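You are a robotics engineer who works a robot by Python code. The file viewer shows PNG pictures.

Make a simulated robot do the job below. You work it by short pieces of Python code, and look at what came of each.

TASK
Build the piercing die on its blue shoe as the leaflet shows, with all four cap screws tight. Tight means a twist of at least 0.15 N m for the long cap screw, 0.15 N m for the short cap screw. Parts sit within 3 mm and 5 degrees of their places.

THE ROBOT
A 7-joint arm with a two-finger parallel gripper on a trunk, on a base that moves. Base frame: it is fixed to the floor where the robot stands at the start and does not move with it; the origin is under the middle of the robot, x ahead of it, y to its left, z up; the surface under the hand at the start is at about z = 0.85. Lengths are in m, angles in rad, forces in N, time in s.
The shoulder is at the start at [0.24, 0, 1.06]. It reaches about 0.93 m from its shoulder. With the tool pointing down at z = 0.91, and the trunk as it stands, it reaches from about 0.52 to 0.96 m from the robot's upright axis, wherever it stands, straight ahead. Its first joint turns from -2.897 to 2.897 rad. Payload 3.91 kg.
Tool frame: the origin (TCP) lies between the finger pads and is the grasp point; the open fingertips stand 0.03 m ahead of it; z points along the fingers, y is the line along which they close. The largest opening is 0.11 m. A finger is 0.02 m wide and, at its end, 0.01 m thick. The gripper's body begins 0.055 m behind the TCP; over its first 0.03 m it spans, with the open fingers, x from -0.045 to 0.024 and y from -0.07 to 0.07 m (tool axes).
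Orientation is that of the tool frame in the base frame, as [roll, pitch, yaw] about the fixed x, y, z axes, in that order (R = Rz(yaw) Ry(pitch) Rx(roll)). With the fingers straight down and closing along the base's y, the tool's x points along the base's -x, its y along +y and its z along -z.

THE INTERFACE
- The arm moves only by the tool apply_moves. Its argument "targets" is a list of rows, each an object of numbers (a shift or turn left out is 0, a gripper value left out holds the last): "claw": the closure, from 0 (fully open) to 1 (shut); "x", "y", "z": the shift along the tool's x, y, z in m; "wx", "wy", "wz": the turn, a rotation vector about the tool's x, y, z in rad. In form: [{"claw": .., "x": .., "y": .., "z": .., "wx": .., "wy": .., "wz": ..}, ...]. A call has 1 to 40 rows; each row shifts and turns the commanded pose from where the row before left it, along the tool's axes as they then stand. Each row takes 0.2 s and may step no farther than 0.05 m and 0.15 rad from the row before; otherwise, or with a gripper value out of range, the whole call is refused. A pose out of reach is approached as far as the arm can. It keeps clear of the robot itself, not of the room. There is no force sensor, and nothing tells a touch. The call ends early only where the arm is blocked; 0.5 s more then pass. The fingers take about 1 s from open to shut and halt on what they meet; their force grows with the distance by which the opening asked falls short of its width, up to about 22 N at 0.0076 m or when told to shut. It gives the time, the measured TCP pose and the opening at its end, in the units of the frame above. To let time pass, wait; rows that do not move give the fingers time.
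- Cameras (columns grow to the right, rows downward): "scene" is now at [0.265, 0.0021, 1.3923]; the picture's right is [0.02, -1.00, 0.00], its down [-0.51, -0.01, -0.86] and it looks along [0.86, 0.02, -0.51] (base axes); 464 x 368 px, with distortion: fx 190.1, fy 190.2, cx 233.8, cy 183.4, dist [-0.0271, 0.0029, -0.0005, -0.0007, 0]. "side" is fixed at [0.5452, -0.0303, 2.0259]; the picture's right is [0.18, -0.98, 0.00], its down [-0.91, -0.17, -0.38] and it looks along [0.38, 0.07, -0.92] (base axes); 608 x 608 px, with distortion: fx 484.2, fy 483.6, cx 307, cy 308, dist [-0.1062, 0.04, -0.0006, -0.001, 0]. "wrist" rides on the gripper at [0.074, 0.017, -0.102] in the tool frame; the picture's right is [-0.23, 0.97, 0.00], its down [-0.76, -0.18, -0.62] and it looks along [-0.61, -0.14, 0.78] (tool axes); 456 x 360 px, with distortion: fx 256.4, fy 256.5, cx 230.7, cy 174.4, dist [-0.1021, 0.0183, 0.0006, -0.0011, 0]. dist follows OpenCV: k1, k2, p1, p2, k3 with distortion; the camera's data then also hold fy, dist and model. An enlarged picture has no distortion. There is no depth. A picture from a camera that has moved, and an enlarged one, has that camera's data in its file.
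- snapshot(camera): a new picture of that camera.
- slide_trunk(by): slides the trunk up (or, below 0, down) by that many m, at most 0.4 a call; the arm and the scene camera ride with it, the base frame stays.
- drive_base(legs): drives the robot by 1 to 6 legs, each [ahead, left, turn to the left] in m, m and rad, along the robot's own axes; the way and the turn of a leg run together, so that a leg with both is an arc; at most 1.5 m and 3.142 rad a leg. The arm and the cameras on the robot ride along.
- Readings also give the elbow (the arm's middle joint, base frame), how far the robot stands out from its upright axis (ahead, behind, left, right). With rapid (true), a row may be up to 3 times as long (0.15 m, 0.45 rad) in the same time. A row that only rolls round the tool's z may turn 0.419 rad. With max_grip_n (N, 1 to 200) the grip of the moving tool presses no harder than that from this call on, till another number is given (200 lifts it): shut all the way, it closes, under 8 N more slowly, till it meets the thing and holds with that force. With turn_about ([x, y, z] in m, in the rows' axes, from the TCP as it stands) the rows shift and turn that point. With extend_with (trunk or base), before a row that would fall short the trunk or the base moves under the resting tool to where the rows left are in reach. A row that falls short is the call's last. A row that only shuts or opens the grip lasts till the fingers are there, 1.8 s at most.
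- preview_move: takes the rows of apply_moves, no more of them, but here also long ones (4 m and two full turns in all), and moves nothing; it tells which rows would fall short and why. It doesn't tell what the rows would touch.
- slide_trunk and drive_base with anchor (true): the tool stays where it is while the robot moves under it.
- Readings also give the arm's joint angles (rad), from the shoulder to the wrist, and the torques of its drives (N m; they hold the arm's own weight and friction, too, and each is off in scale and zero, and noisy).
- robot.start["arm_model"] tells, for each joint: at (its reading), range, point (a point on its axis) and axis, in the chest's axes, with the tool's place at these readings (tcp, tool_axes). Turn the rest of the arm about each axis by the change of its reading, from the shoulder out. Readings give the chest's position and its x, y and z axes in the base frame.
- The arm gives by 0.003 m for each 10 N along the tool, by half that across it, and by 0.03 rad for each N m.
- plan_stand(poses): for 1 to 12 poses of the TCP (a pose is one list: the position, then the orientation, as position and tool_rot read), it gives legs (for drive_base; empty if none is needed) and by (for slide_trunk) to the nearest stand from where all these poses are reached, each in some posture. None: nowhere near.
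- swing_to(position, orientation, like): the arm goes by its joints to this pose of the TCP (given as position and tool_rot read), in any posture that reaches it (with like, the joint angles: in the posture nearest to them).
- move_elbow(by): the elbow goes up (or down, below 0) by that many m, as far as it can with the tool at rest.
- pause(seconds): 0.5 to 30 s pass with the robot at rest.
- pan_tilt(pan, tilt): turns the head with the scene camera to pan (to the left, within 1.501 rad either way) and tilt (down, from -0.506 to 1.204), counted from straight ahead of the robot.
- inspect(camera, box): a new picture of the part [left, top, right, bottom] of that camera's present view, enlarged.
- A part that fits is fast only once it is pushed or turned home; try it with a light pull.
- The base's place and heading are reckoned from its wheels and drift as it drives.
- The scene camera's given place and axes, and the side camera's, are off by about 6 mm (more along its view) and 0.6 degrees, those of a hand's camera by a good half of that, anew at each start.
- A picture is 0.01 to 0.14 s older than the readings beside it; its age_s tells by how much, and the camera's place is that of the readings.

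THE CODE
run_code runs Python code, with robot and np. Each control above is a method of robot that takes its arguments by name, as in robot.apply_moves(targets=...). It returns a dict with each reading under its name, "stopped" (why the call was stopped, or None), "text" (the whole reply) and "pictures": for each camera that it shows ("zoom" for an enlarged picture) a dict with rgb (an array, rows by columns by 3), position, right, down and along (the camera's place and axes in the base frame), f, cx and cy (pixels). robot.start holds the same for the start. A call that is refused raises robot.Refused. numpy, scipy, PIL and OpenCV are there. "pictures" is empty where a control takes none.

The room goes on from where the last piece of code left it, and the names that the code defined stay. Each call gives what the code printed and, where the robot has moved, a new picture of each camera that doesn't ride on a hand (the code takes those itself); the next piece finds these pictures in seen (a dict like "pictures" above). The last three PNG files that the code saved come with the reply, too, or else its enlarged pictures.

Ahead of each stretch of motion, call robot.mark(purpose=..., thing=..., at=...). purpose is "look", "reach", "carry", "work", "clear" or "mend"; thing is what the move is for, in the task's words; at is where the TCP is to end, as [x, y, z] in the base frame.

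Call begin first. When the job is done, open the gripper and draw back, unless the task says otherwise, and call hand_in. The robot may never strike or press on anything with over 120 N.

Request:
begin()

```text
The code runs in /workdir/runs/start0.
clock: 0.0
position: [0.5497, 0.3758, 1.2015]
tool_rot: [-3.141, 0.001, -3.141]
gripper_width: 0.1098
joint angles: [-0.066, 2.063, -1.178, 1.393, -1.108, 1.998, -1.482]
joint torques: [0.0, 12.29, 6.37, -2.18, 0.1, 0.0, 0.08]
elbow: [0.5493, 0.0545, 1.2408]
trunk travel left (down, up): [-0.575, 0.107]
robot x, y, heading: [-0.0016, 0.0024, -0.002]
stands out: [0.629, 0.34, 0.446, 0.34]
chest position: [0.1412, -0.0002, 1.0608]
chest axes: [[1.0, 0.0, 0.0], [0.0, 1.0, 0.0], [0.0, 0.0, 1.0]]
head pan, tilt: [0.023, 0.538]
at 0 s; pictures: scene, side
```

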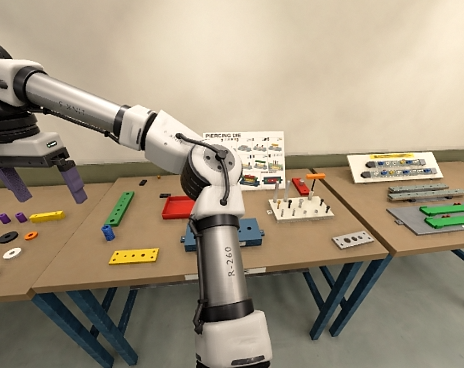

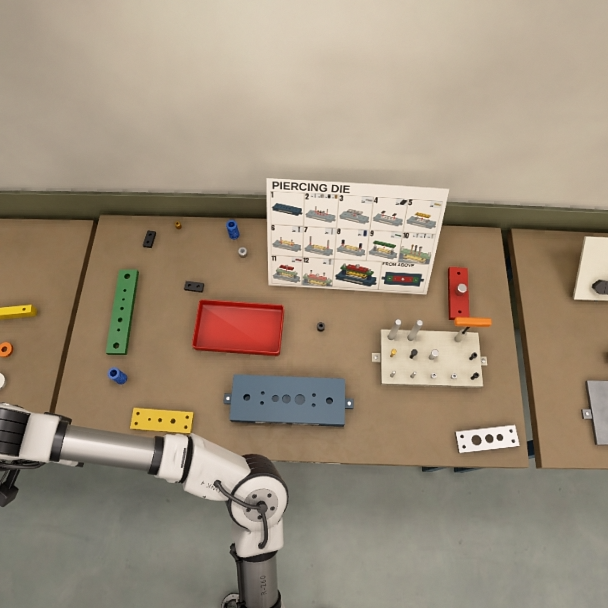

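```python
from PIL import Image
import cv2
def save(p,name,scale=1):
    im=Image.fromarray(p['rgb'] if isinstance(p,dict) else p)
    if scale!=1: im=im.resize((int(im.width*scale),int(im.height*scale)),Image.LANCZOS)
    im.save(name)
r=robot.inspect(camera='side',box=[260,170,455,300])
print(r['text']); 
p=r['pictures']['zoom']; print({k:(v if k!='rgb' else v.shape) for k,v in p.items()})
save(p,'leaf.png',1.5)
print(robot.start.keys()); print(robot.start['arm_model'])
```

```text
3.07 times; it has an f, cx and cy of its own
{'position': array([ 0.5452, -0.0303,  2.0259]), 'right': array([ 0.1824, -0.9832,  0.    ]), 'down': array([-0.9083, -0.1685, -0.383 ]), 'along': array([ 0.3765,  0.0698, -0.9238]), 'f': 1485.0, 'cx': 145.2, 'cy': 531.9, 'age_s': 0.063, 'rgb': (608, 608, 3)}
dict_keys(['stopped', 'text', 'clock', 'position', 'tool_rot', 'gripper_width', 'joint angles', 'joint torques', 'elbow', 'trunk travel left (down, up)', 'robot x, y, heading', 'stands out', 'chest position', 'chest axes', 'head pan, tilt', 'pictures', 'arm_model'])
{'at': [-0.06615, 2.06368, -1.17827, 1.3926, -1.10794, 1.99875, -1.48109], 'range': [[-2.86234, 2.86234], [-1.15192, 2.16421], [-2.56563, 2.56563], [0.03491, 2.56563], [-2.86234, 2.86234], [-2.00713, 2.00713], [-3.00197, 3.00197]], 'point': [[0.1, 0.0, 0.1], [0.1, 0.0, 0.0], [0.1949, 0.0063, 0.0511], [0.4079, 0.0531, 0.1822], [0.4305, 0.1538, 0.2444], [0.4105, 0.3755, 0.3461], [0.4104, 0.3756, 0.2761]], 'axis': [[0.0, 0.0, -1.0], [0.0661, -0.9978, 0.0], [0.8791, 0.0583, 0.4731], [-0.4109, -0.4105, 0.814], [-0.082, 0.9059, 0.4155], [-0.9959, -0.0903, 0.0003], [-0.0004, 0.0005, -1.0]], 'slides': [False, False, False, False, False, False, False], 'tcp': [0.4104, 0.3756, 0.1411], 'tool_axes': [[-1.0, -0.0006, 0.0004], [-0.0006, 1.0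, 0.0005], [-0.0004, 0.0005, -1.0]]}
at 0 s; pictures: leaf.png
```

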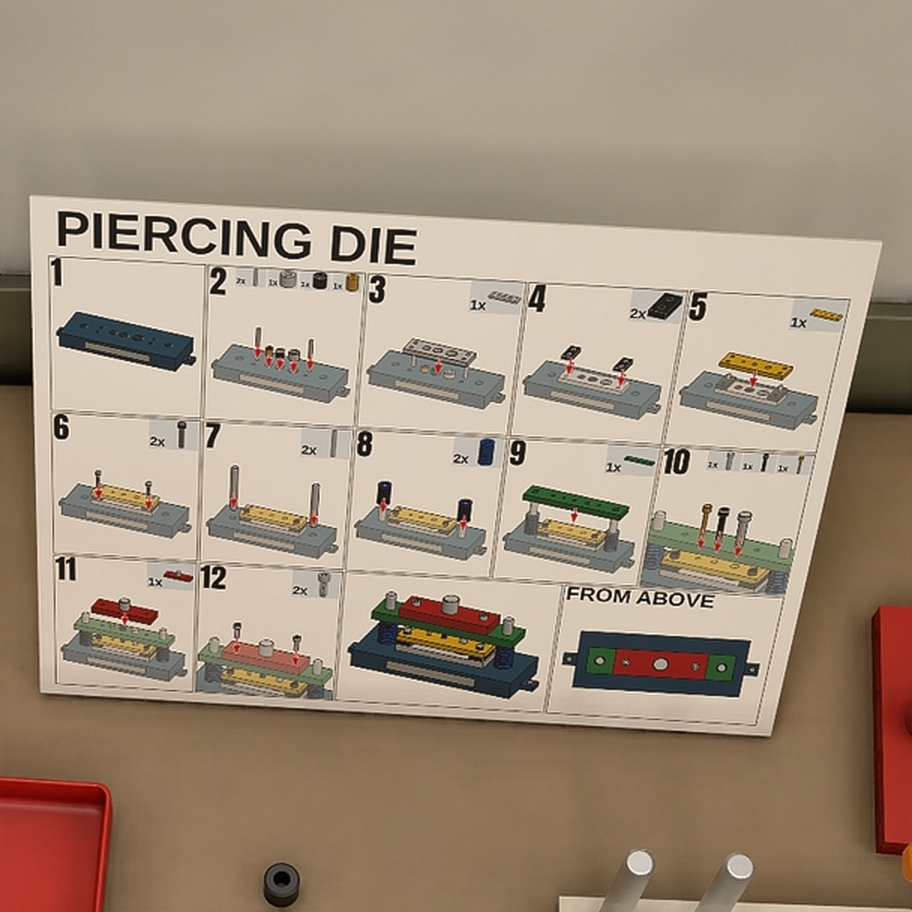

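```python
def zoom(cam,box,name=None,scale=1.5):
    r=robot.inspect(camera=cam,box=list(box)); p=r['pictures']['zoom']
    if name: save(p,name,scale)
    return p
zoom('side',[268,188,342,262],'a.png',1.7)
zoom('side',[330,188,404,262],'b.png',1.7)
zoom('side',[380,195,454,269],'c.png',1.7)
```

```text
at 0 s; pictures: a.png, b.png, c.png
```

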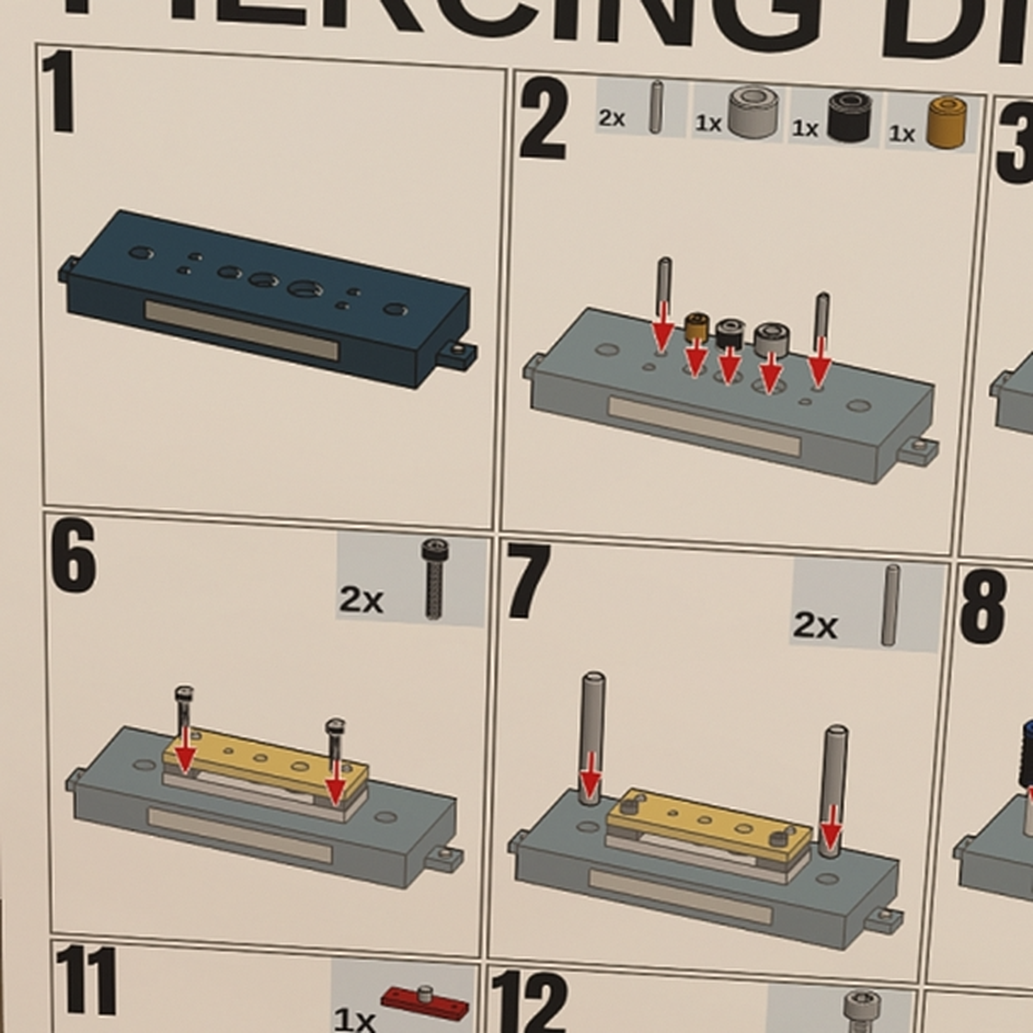

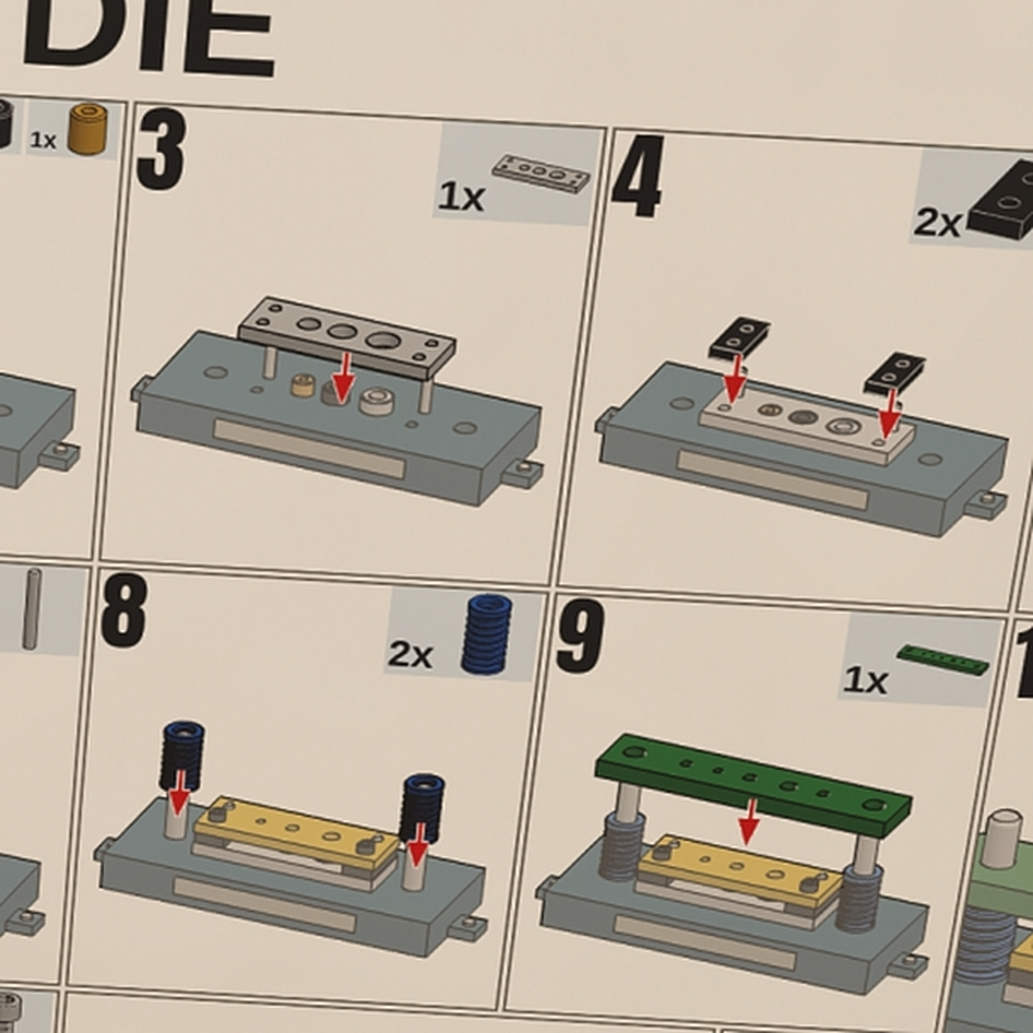

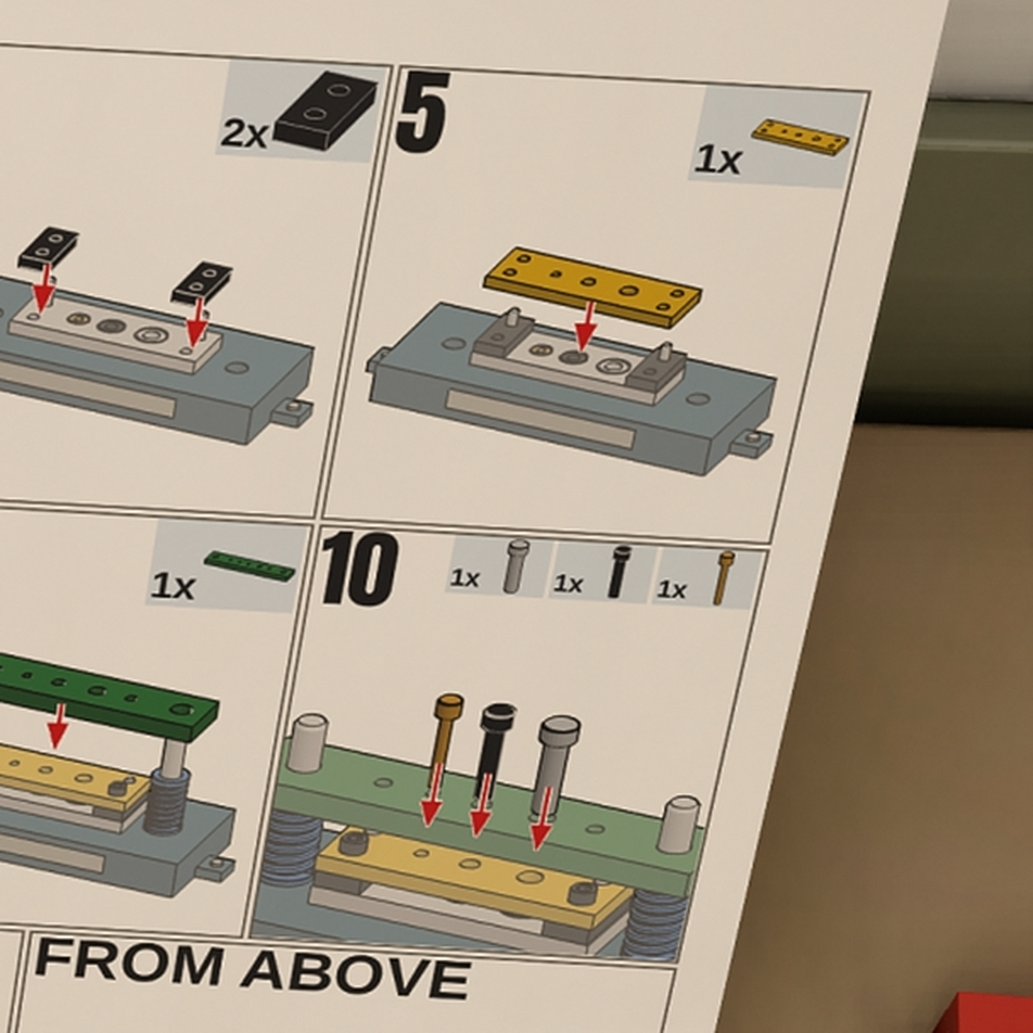

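```python
zoom('side',[268,225,342,299],'a.png',1.7)
zoom('side',[325,230,399,304],'b.png',1.7)
zoom('side',[370,225,444,299],'c.png',1.7)
```

```text
at 0 s; pictures: a.png, b.png, c.png
```

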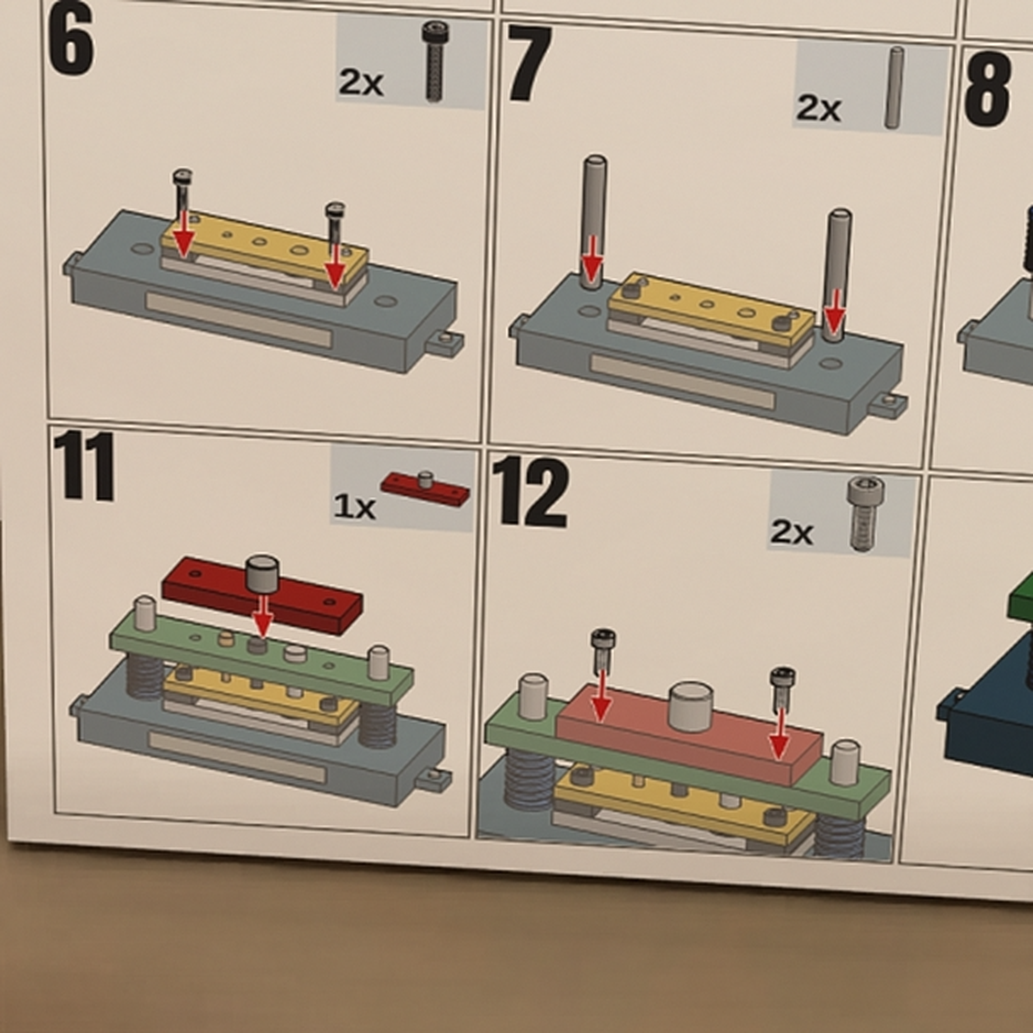

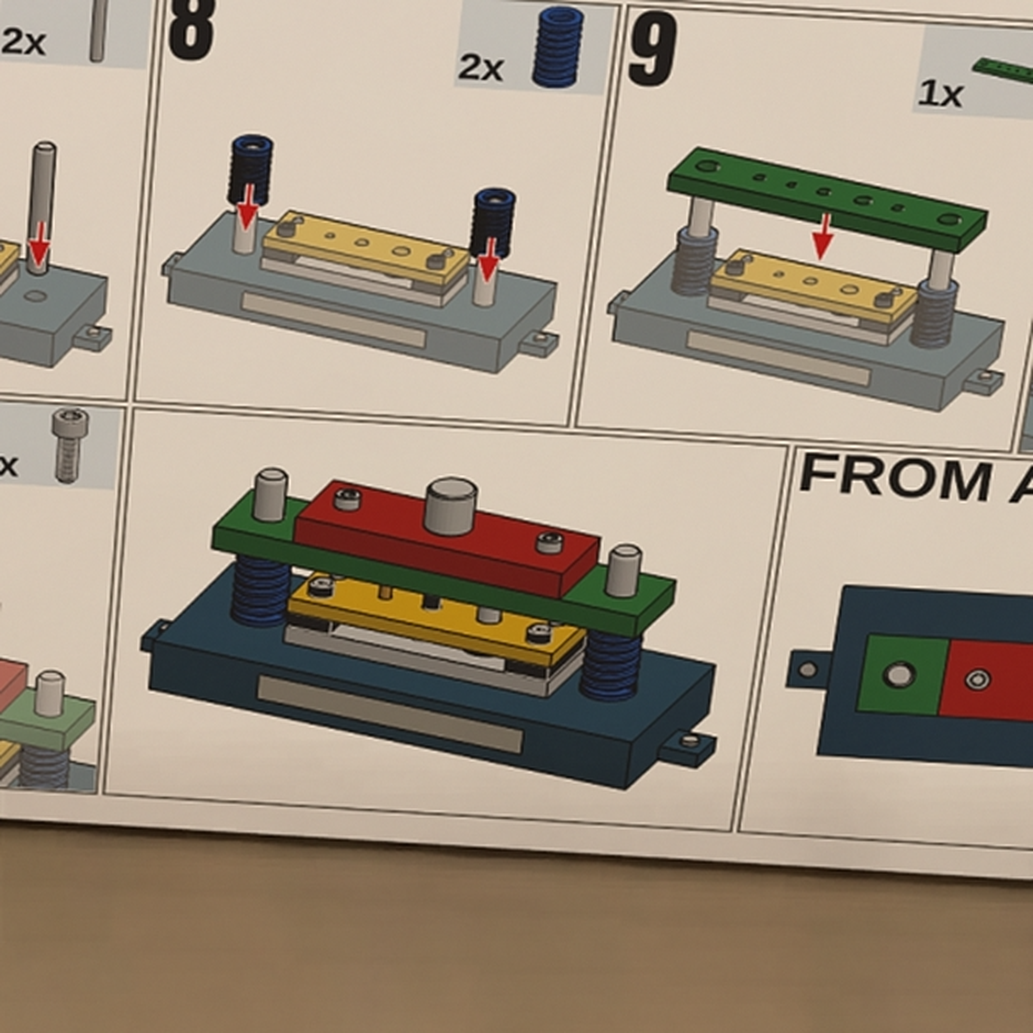

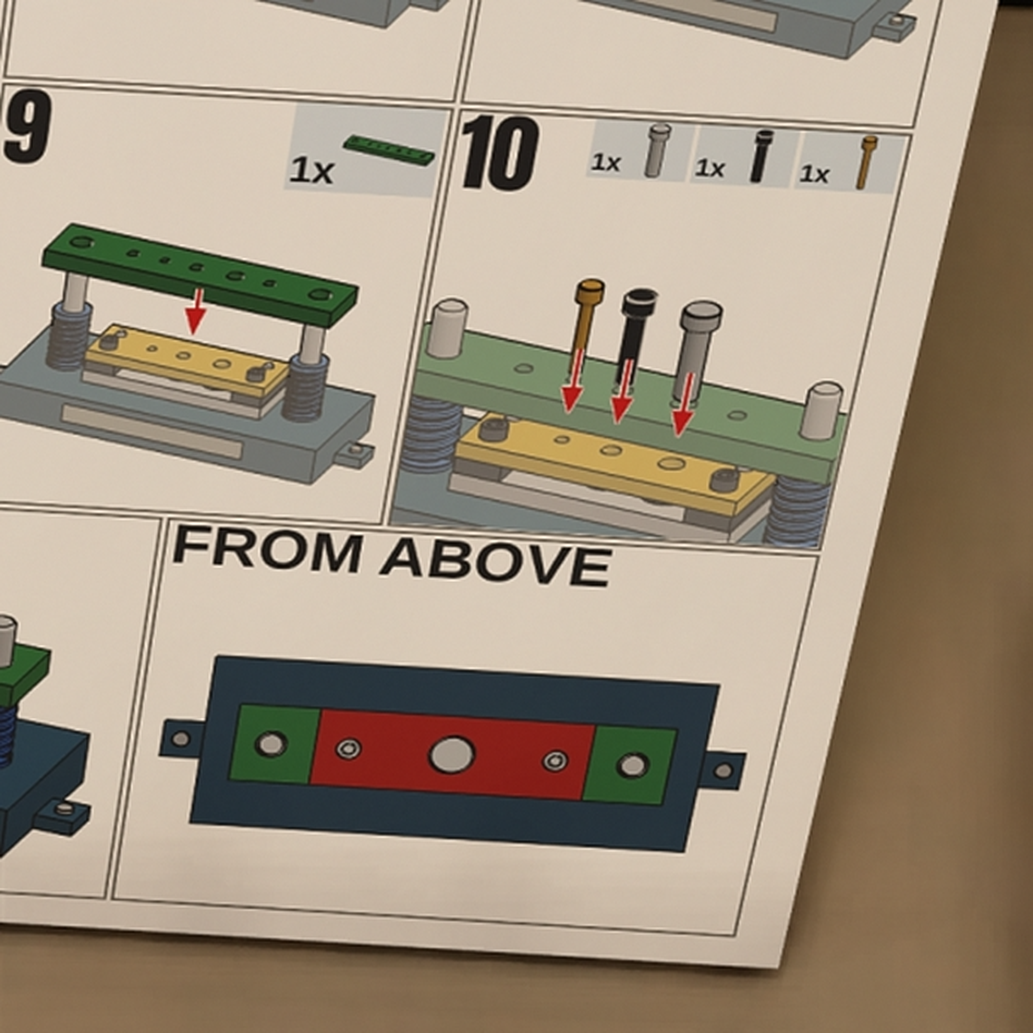

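```python
zoom('side',[365,255,515,405],'a.png',1.7)
zoom('side',[215,325,365,475],'b.png',1.7)
zoom('side',[85,205,285,445],'c.png',1.7)
```

```text
at 0 s; pictures: a.png, b.png, c.png
```

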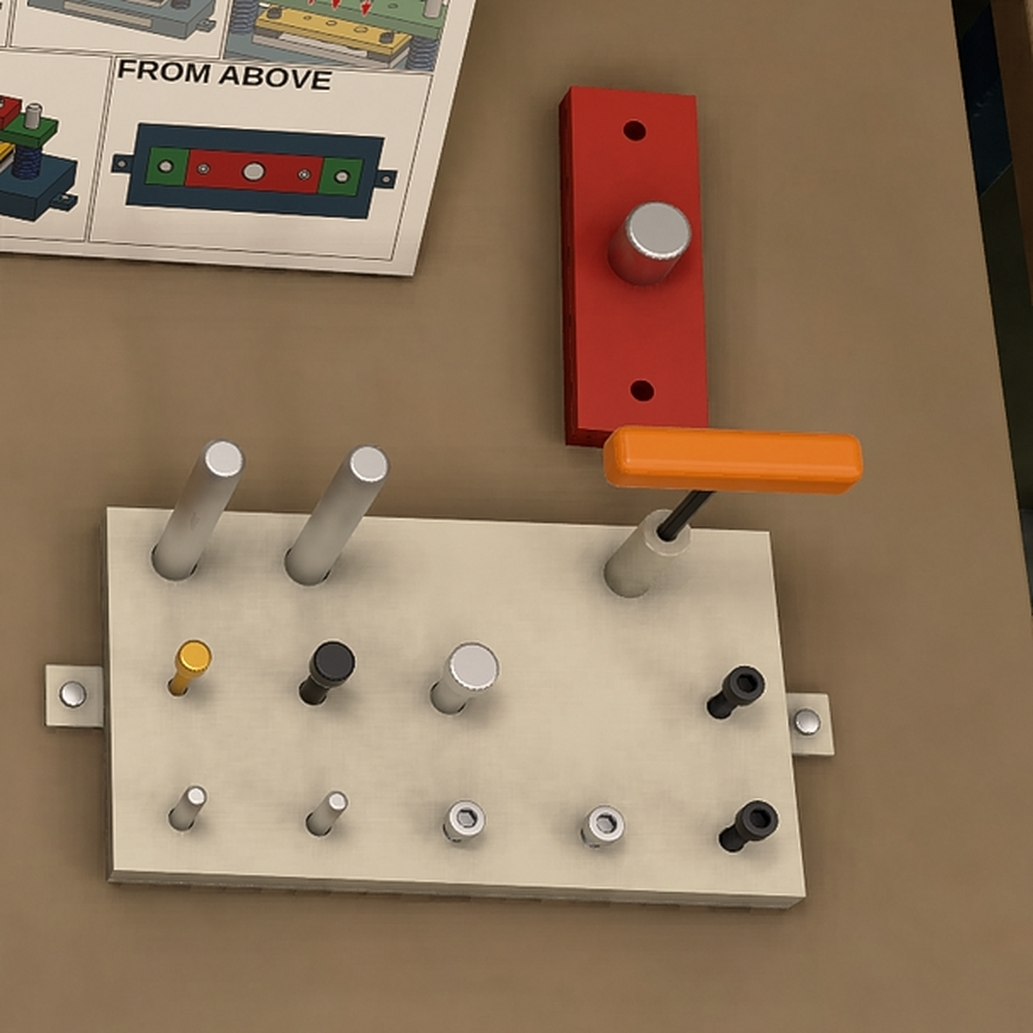

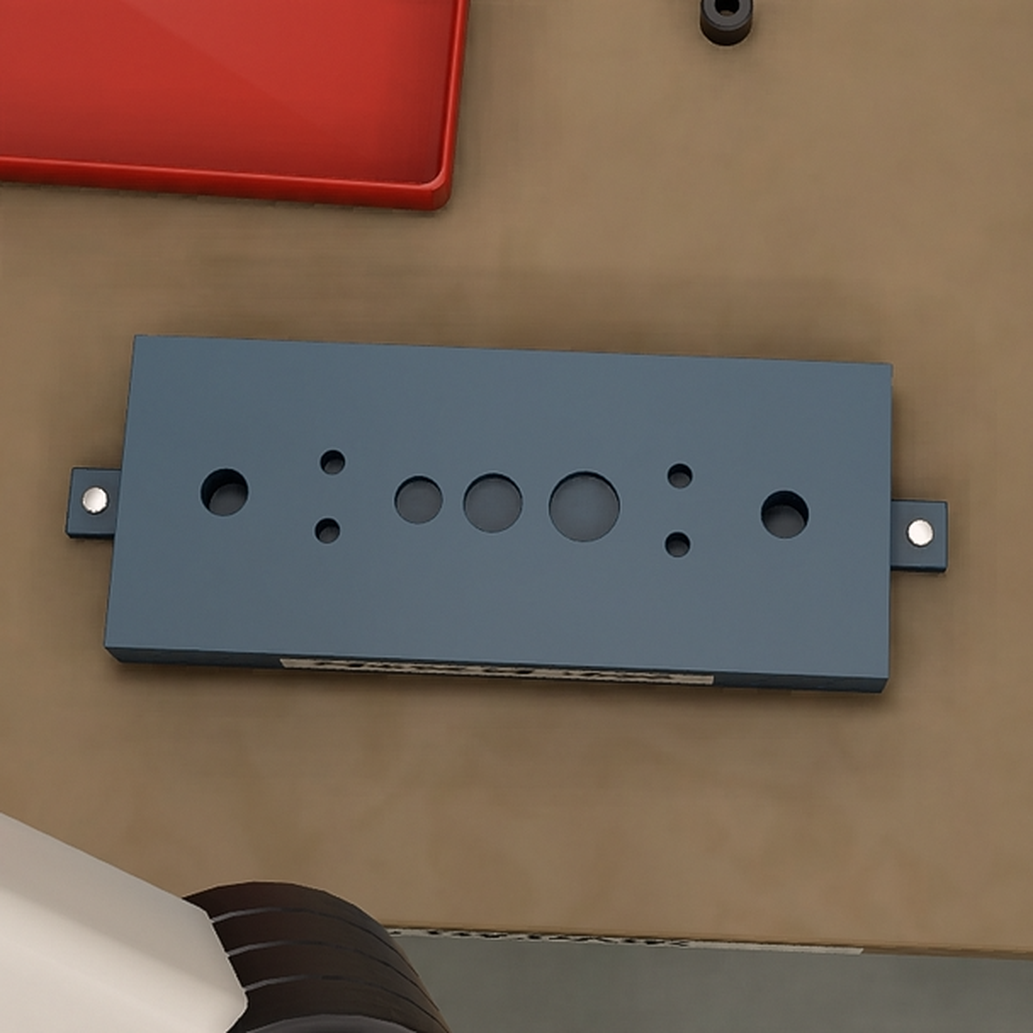

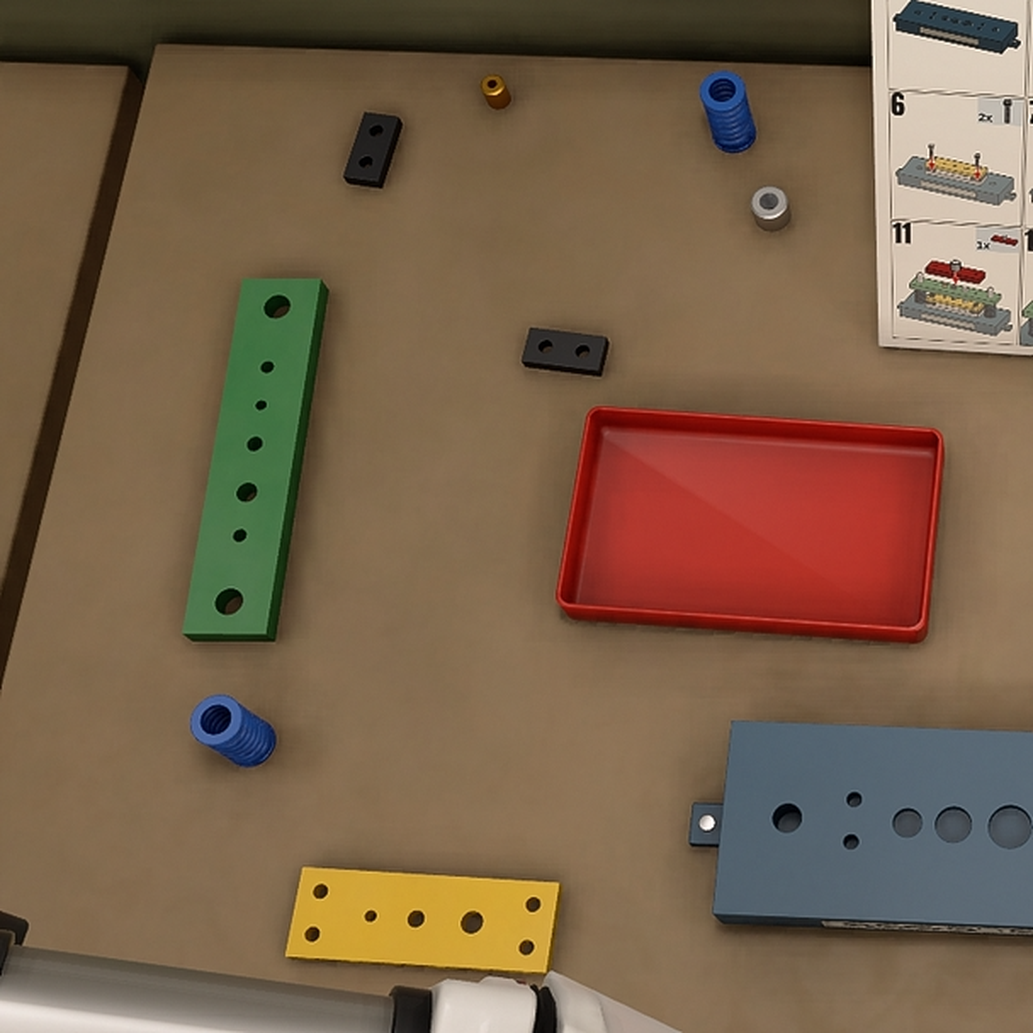

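```python
zoom('side',[440,395,540,495],'a.png',1.4)
zoom('scene',[255,150,385,280],'b.png',2.2)
r=robot.snapshot(camera='wrist'); p=r['pictures']['wrist']; save(p,'c.png',2)
print({k:(v if k!='rgb' else v.shape) for k,v in p.items()})
print(r['text'])
for c,p in robot.start['pictures'].items(): print(c,{k:(v if k!='rgb' else v.shape) for k,v in p.items()})
```

```text
{'position': array([0.4765, 0.3939, 1.3027]), 'right': array([0.2255, 0.9743, 0.0025]), 'down': array([ 0.7624, -0.1782,  0.6221]), 'along': array([ 0.6064, -0.1384, -0.783 ]), 'f': 256.4, 'cx': 230.7, 'cy': 174.4, 'fy': 256.5, 'dist': array([-0.1021,  0.0183,  0.0006, -0.0011,  0.    ]), 'model': 'radial', 'age_s': 0.018, 'rgb': (360, 456, 3)}
taken
scene {'position': array([0.265 , 0.0021, 1.3923]), 'right': array([ 0.022 , -0.9998,  0.    ]), 'down': array([-0.5125, -0.0113, -0.8586]), 'along': array([ 0.8584,  0.0189, -0.5126]), 'f': 190.1, 'cx': 233.8, 'cy': 183.4, 'fy': 190.2, 'dist': array([-0.0271,  0.0029, -0.0005, -0.0007,  0.    ]), 'model': 'radial', 'age_s': 0.028, 'rgb': (368, 464, 3)}
wrist {'position': array([0.4765, 0.3939, 1.3027]), 'right': array([0.2255, 0.9743, 0.0025]), 'down': array([ 0.7624, -0.1782,  0.6221]), 'along': array([ 0.6064, -0.1384, -0.783 ]), 'f': 256.4, 'cx': 230.7, 'cy': 174.4, 'fy': 256.5, 'dist': array([-0.1021,  0.0183,  0.0006, -0.0011,  0.    ]), 'model': 'radial', 'age_s': 0.018, 'rgb': (360, 456, 3)}
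side {'position': array([ 0.5452, -0.0303,  2.0259]), 'right': array([ 0.1824, -0.9832,  0.    ]), 'down': array([-0.9083, -0.1685, -0.383 ]), 'along': array([ 0.3765,  0.0698, -0.9238]), 'f': 484.2, 'cx': 307.0, 'cy': 308.0, 'fy': 483.6, 'dist': array([-0.1062,  0.04  , -0.0006, -0.001 ,  0.    ]), 'model': 'radial', 'age_s': 0.063, 'rgb': (608, 608, 3)}
at 0 s; pictures: a.png, b.png, c.png
```

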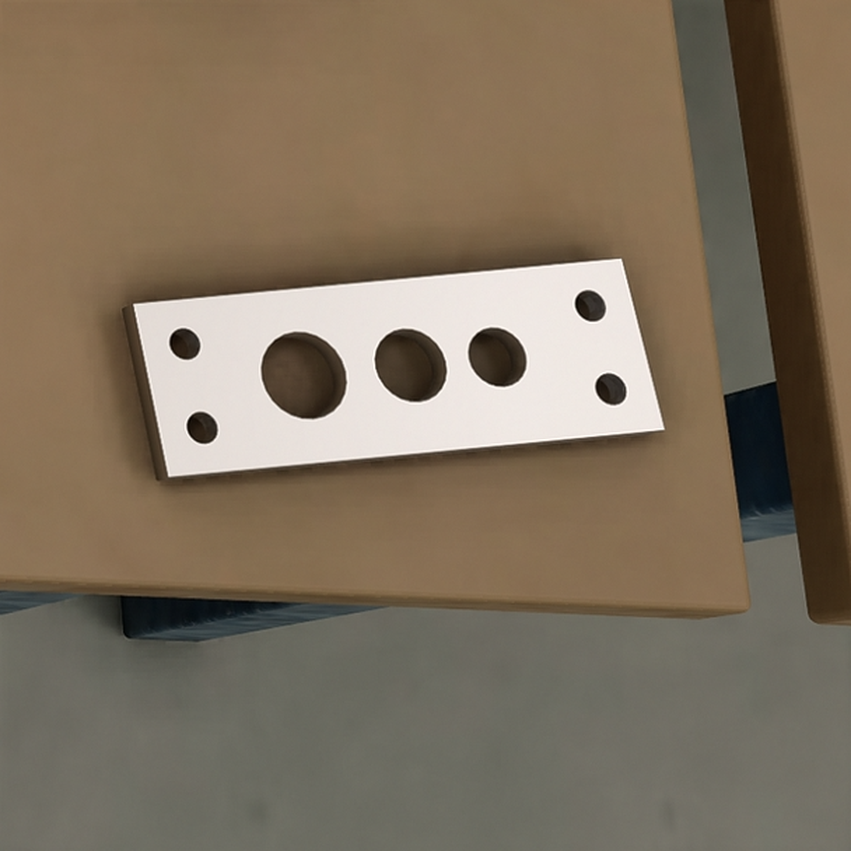

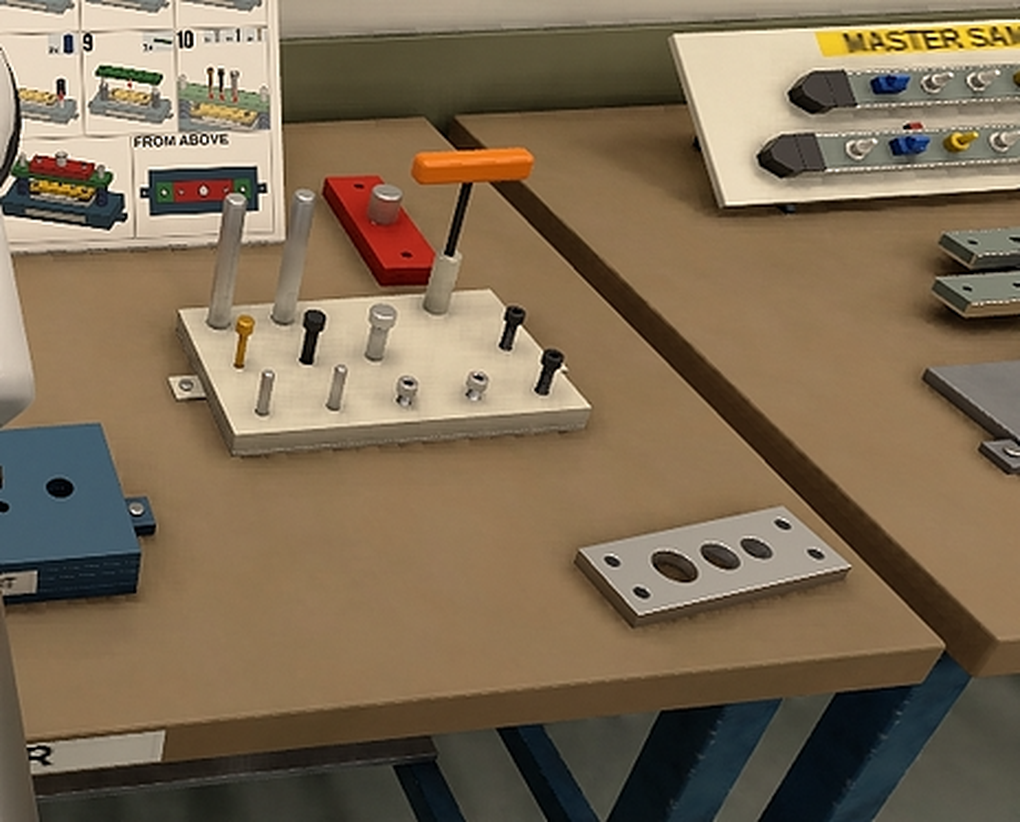

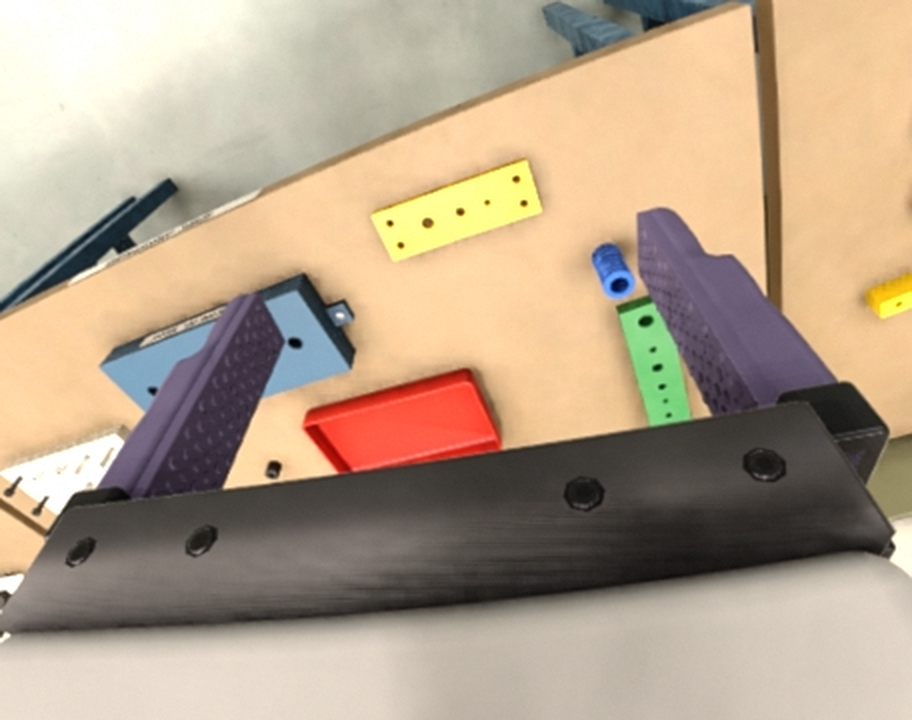

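```python
from scipy.spatial.transform import Rotation as Rot
np.set_printoptions(precision=4,suppress=True,linewidth=150)
def camR(p): 
    M=np.array([p['right'],p['down'],p['along']]).T
    u,s,vt=np.linalg.svd(M); return u@vt
def Kof(p): return np.array([[p['f'],0,p['cx']],[0,p.get('fy',p['f']),p['cy']],[0,0,1.]])
def norm_pt(p,uv):
    uv=np.array(uv,float).reshape(-1,1,2)
    d=p.get('dist',None)
    if d is None: d=np.zeros(5)
    return cv2.undistortPointsIter(uv,Kof(p),np.array(d,float),None,None,(3,50,1e-10)).reshape(-1,2)
def ray(p,uv):
    n=norm_pt(p,uv)[0]; d=camR(p)@np.array([n[0],n[1],1]); return np.array(p['position'],float),d/np.linalg.norm(d)
def onz(p,uv,z):
    o,d=ray(p,uv); return o+d*(z-o[2])/d[2]
def tri(*obs):
    A=np.zeros((3,3));b=np.zeros(3);rs=[ray(p,uv) for p,uv in obs]
    for o,d in rs:
        M=np.eye(3)-np.outer(d,d);A+=M;b+=M@o
    X=np.linalg.solve(A,b)
    return X,[np.linalg.norm(np.cross(X-o,d)) for o,d in rs]
S0=robot.start['pictures']['side'];C0=robot.start['pictures']['scene'];W0=robot.start['pictures']['wrist']
for n,uv,z in [('goldbtn',(178,225),.86),('spring far',(233,232),.87),('silver btn',(243,252),.86),('spacerA',(149,239),.86),('spacerB',(194,287),.86),('black btn',(321,327),.86),('green',(122,311),.865),('spring near',(118,376),.87),('yellow',(162,420),.86),('shoe',(288,399),.88),('shoeL',(247,397),.88),('shoeR',(329,401),.88),('die',(487,439),.86),('red',(459,290),.87),('rack',(431,358),.87),('rackFL',(382,384),.87),('rackFR',(483,387),.87),('rackBL',(381,330),.87),('edge1',(310,462),.85),('edge2',(528,467),.85),('back1',(100,215),.85),('back2',(500,228),.85),('leafL',(268,286),.85),('leafR',(428,295),.85)]:
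    print(n,onz(S0,uv,z))
print(tri((S0,(162,420)),(C0,(134,256)),(W0,(229,105))))
print(tri((S0,(487,439)),(C0,(353,239))))
```

```text
goldbtn [1.2045 0.4639 0.86  ]
spring far [1.2038 0.3008 0.87  ]
silver btn [1.1522 0.261  0.86  ]
spacerA [1.1458 0.532  0.86  ]
spacerB [1.0251 0.3654 0.86  ]
black btn [0.975  0.0129 0.86  ]
green [0.9213 0.5334 0.865 ]
spring near [0.7509 0.4846 0.87  ]
yellow [0.669  0.3479 0.86  ]
shoe [0.7726 0.0579 0.88  ]
shoeL [0.7592 0.1553 0.88  ]
shoeR [ 0.7857 -0.0391  0.88  ]
die [ 0.7649 -0.4278  0.86  ]
red [ 1.1408 -0.3303  0.87  ]
rack [ 0.9397 -0.2724  0.87  ]
rackFL [ 0.8521 -0.1595  0.87  ]
rackFR [ 0.8881 -0.4073  0.87  ]
rackBL [ 0.991  -0.1391  0.87  ]
edge1 [ 0.6409 -0.0199  0.85  ]
edge2 [ 0.7167 -0.5343  0.85  ]
back1 [1.2037 0.707  0.85  ]
back2 [ 1.3717 -0.4433  0.85  ]
leafL [1.0683 0.1731 0.85  ]
leafR [ 1.1207 -0.2532  0.85  ]
(array([0.6682, 0.3472, 0.8592]), [np.float64(0.0012125618008634379), np.float64(0.005937775624618528), np.float64(0.006516577420760086)])
(array([ 0.7647, -0.428 ,  0.8601]), [np.float64(0.0002840912392677336), np.float64(0.00028409123926763613)])
at 0 s; pictures: none, as the robot has not moved
```

```python
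zoom('scene',[0,230,230,368],'a.png',2)
zoom('scene',[230,230,464,368],'b.png',2)
zoom('side',[150,430,330,608],'c.png',1.4)
TH=0.14
def pose(x,y,z,yaw): return [x,y,z,np.pi,0,yaw]
P=[pose(1.2045,0.464,0.885,np.pi+TH),pose(1.146,0.532,0.885,np.pi+TH),pose(1.204,0.30,0.9,np.pi+TH),pose(0.765,-0.428,0.885,np.pi/2+TH),pose(1.14,-0.33,0.885,np.pi+TH),pose(0.7726,0.058,0.92,np.pi/2+TH),pose(0.669,0.348,0.885,np.pi/2+TH)]
for idx in [[0,1,2,3,4,5,6],[0,1,2,5],[0,5],[3,4,5],[0,1,2,3,5,6]]:
    r=robot.plan_stand(poses=[P[i] for i in idx]); print(idx,r['text'])
```

```text
[0, 1, 2, 3, 4, 5, 6] legs: None
by: None
[0, 1, 2, 5] legs: [[0.375, 0.225, 0.0], [0.0, 0.0, 0.262]]
by: 0.0
[0, 5] legs: [[0.375, 0.225, 0.0], [0.0, 0.0, 0.262]]
by: 0.0
[3, 4, 5] legs: [[0.375, -0.15, 0.0]]
by: -0.1
[0, 1, 2, 3, 5, 6] legs: None
by: None
at 0 s; pictures: scene, side, a.png, b.png, c.png
```

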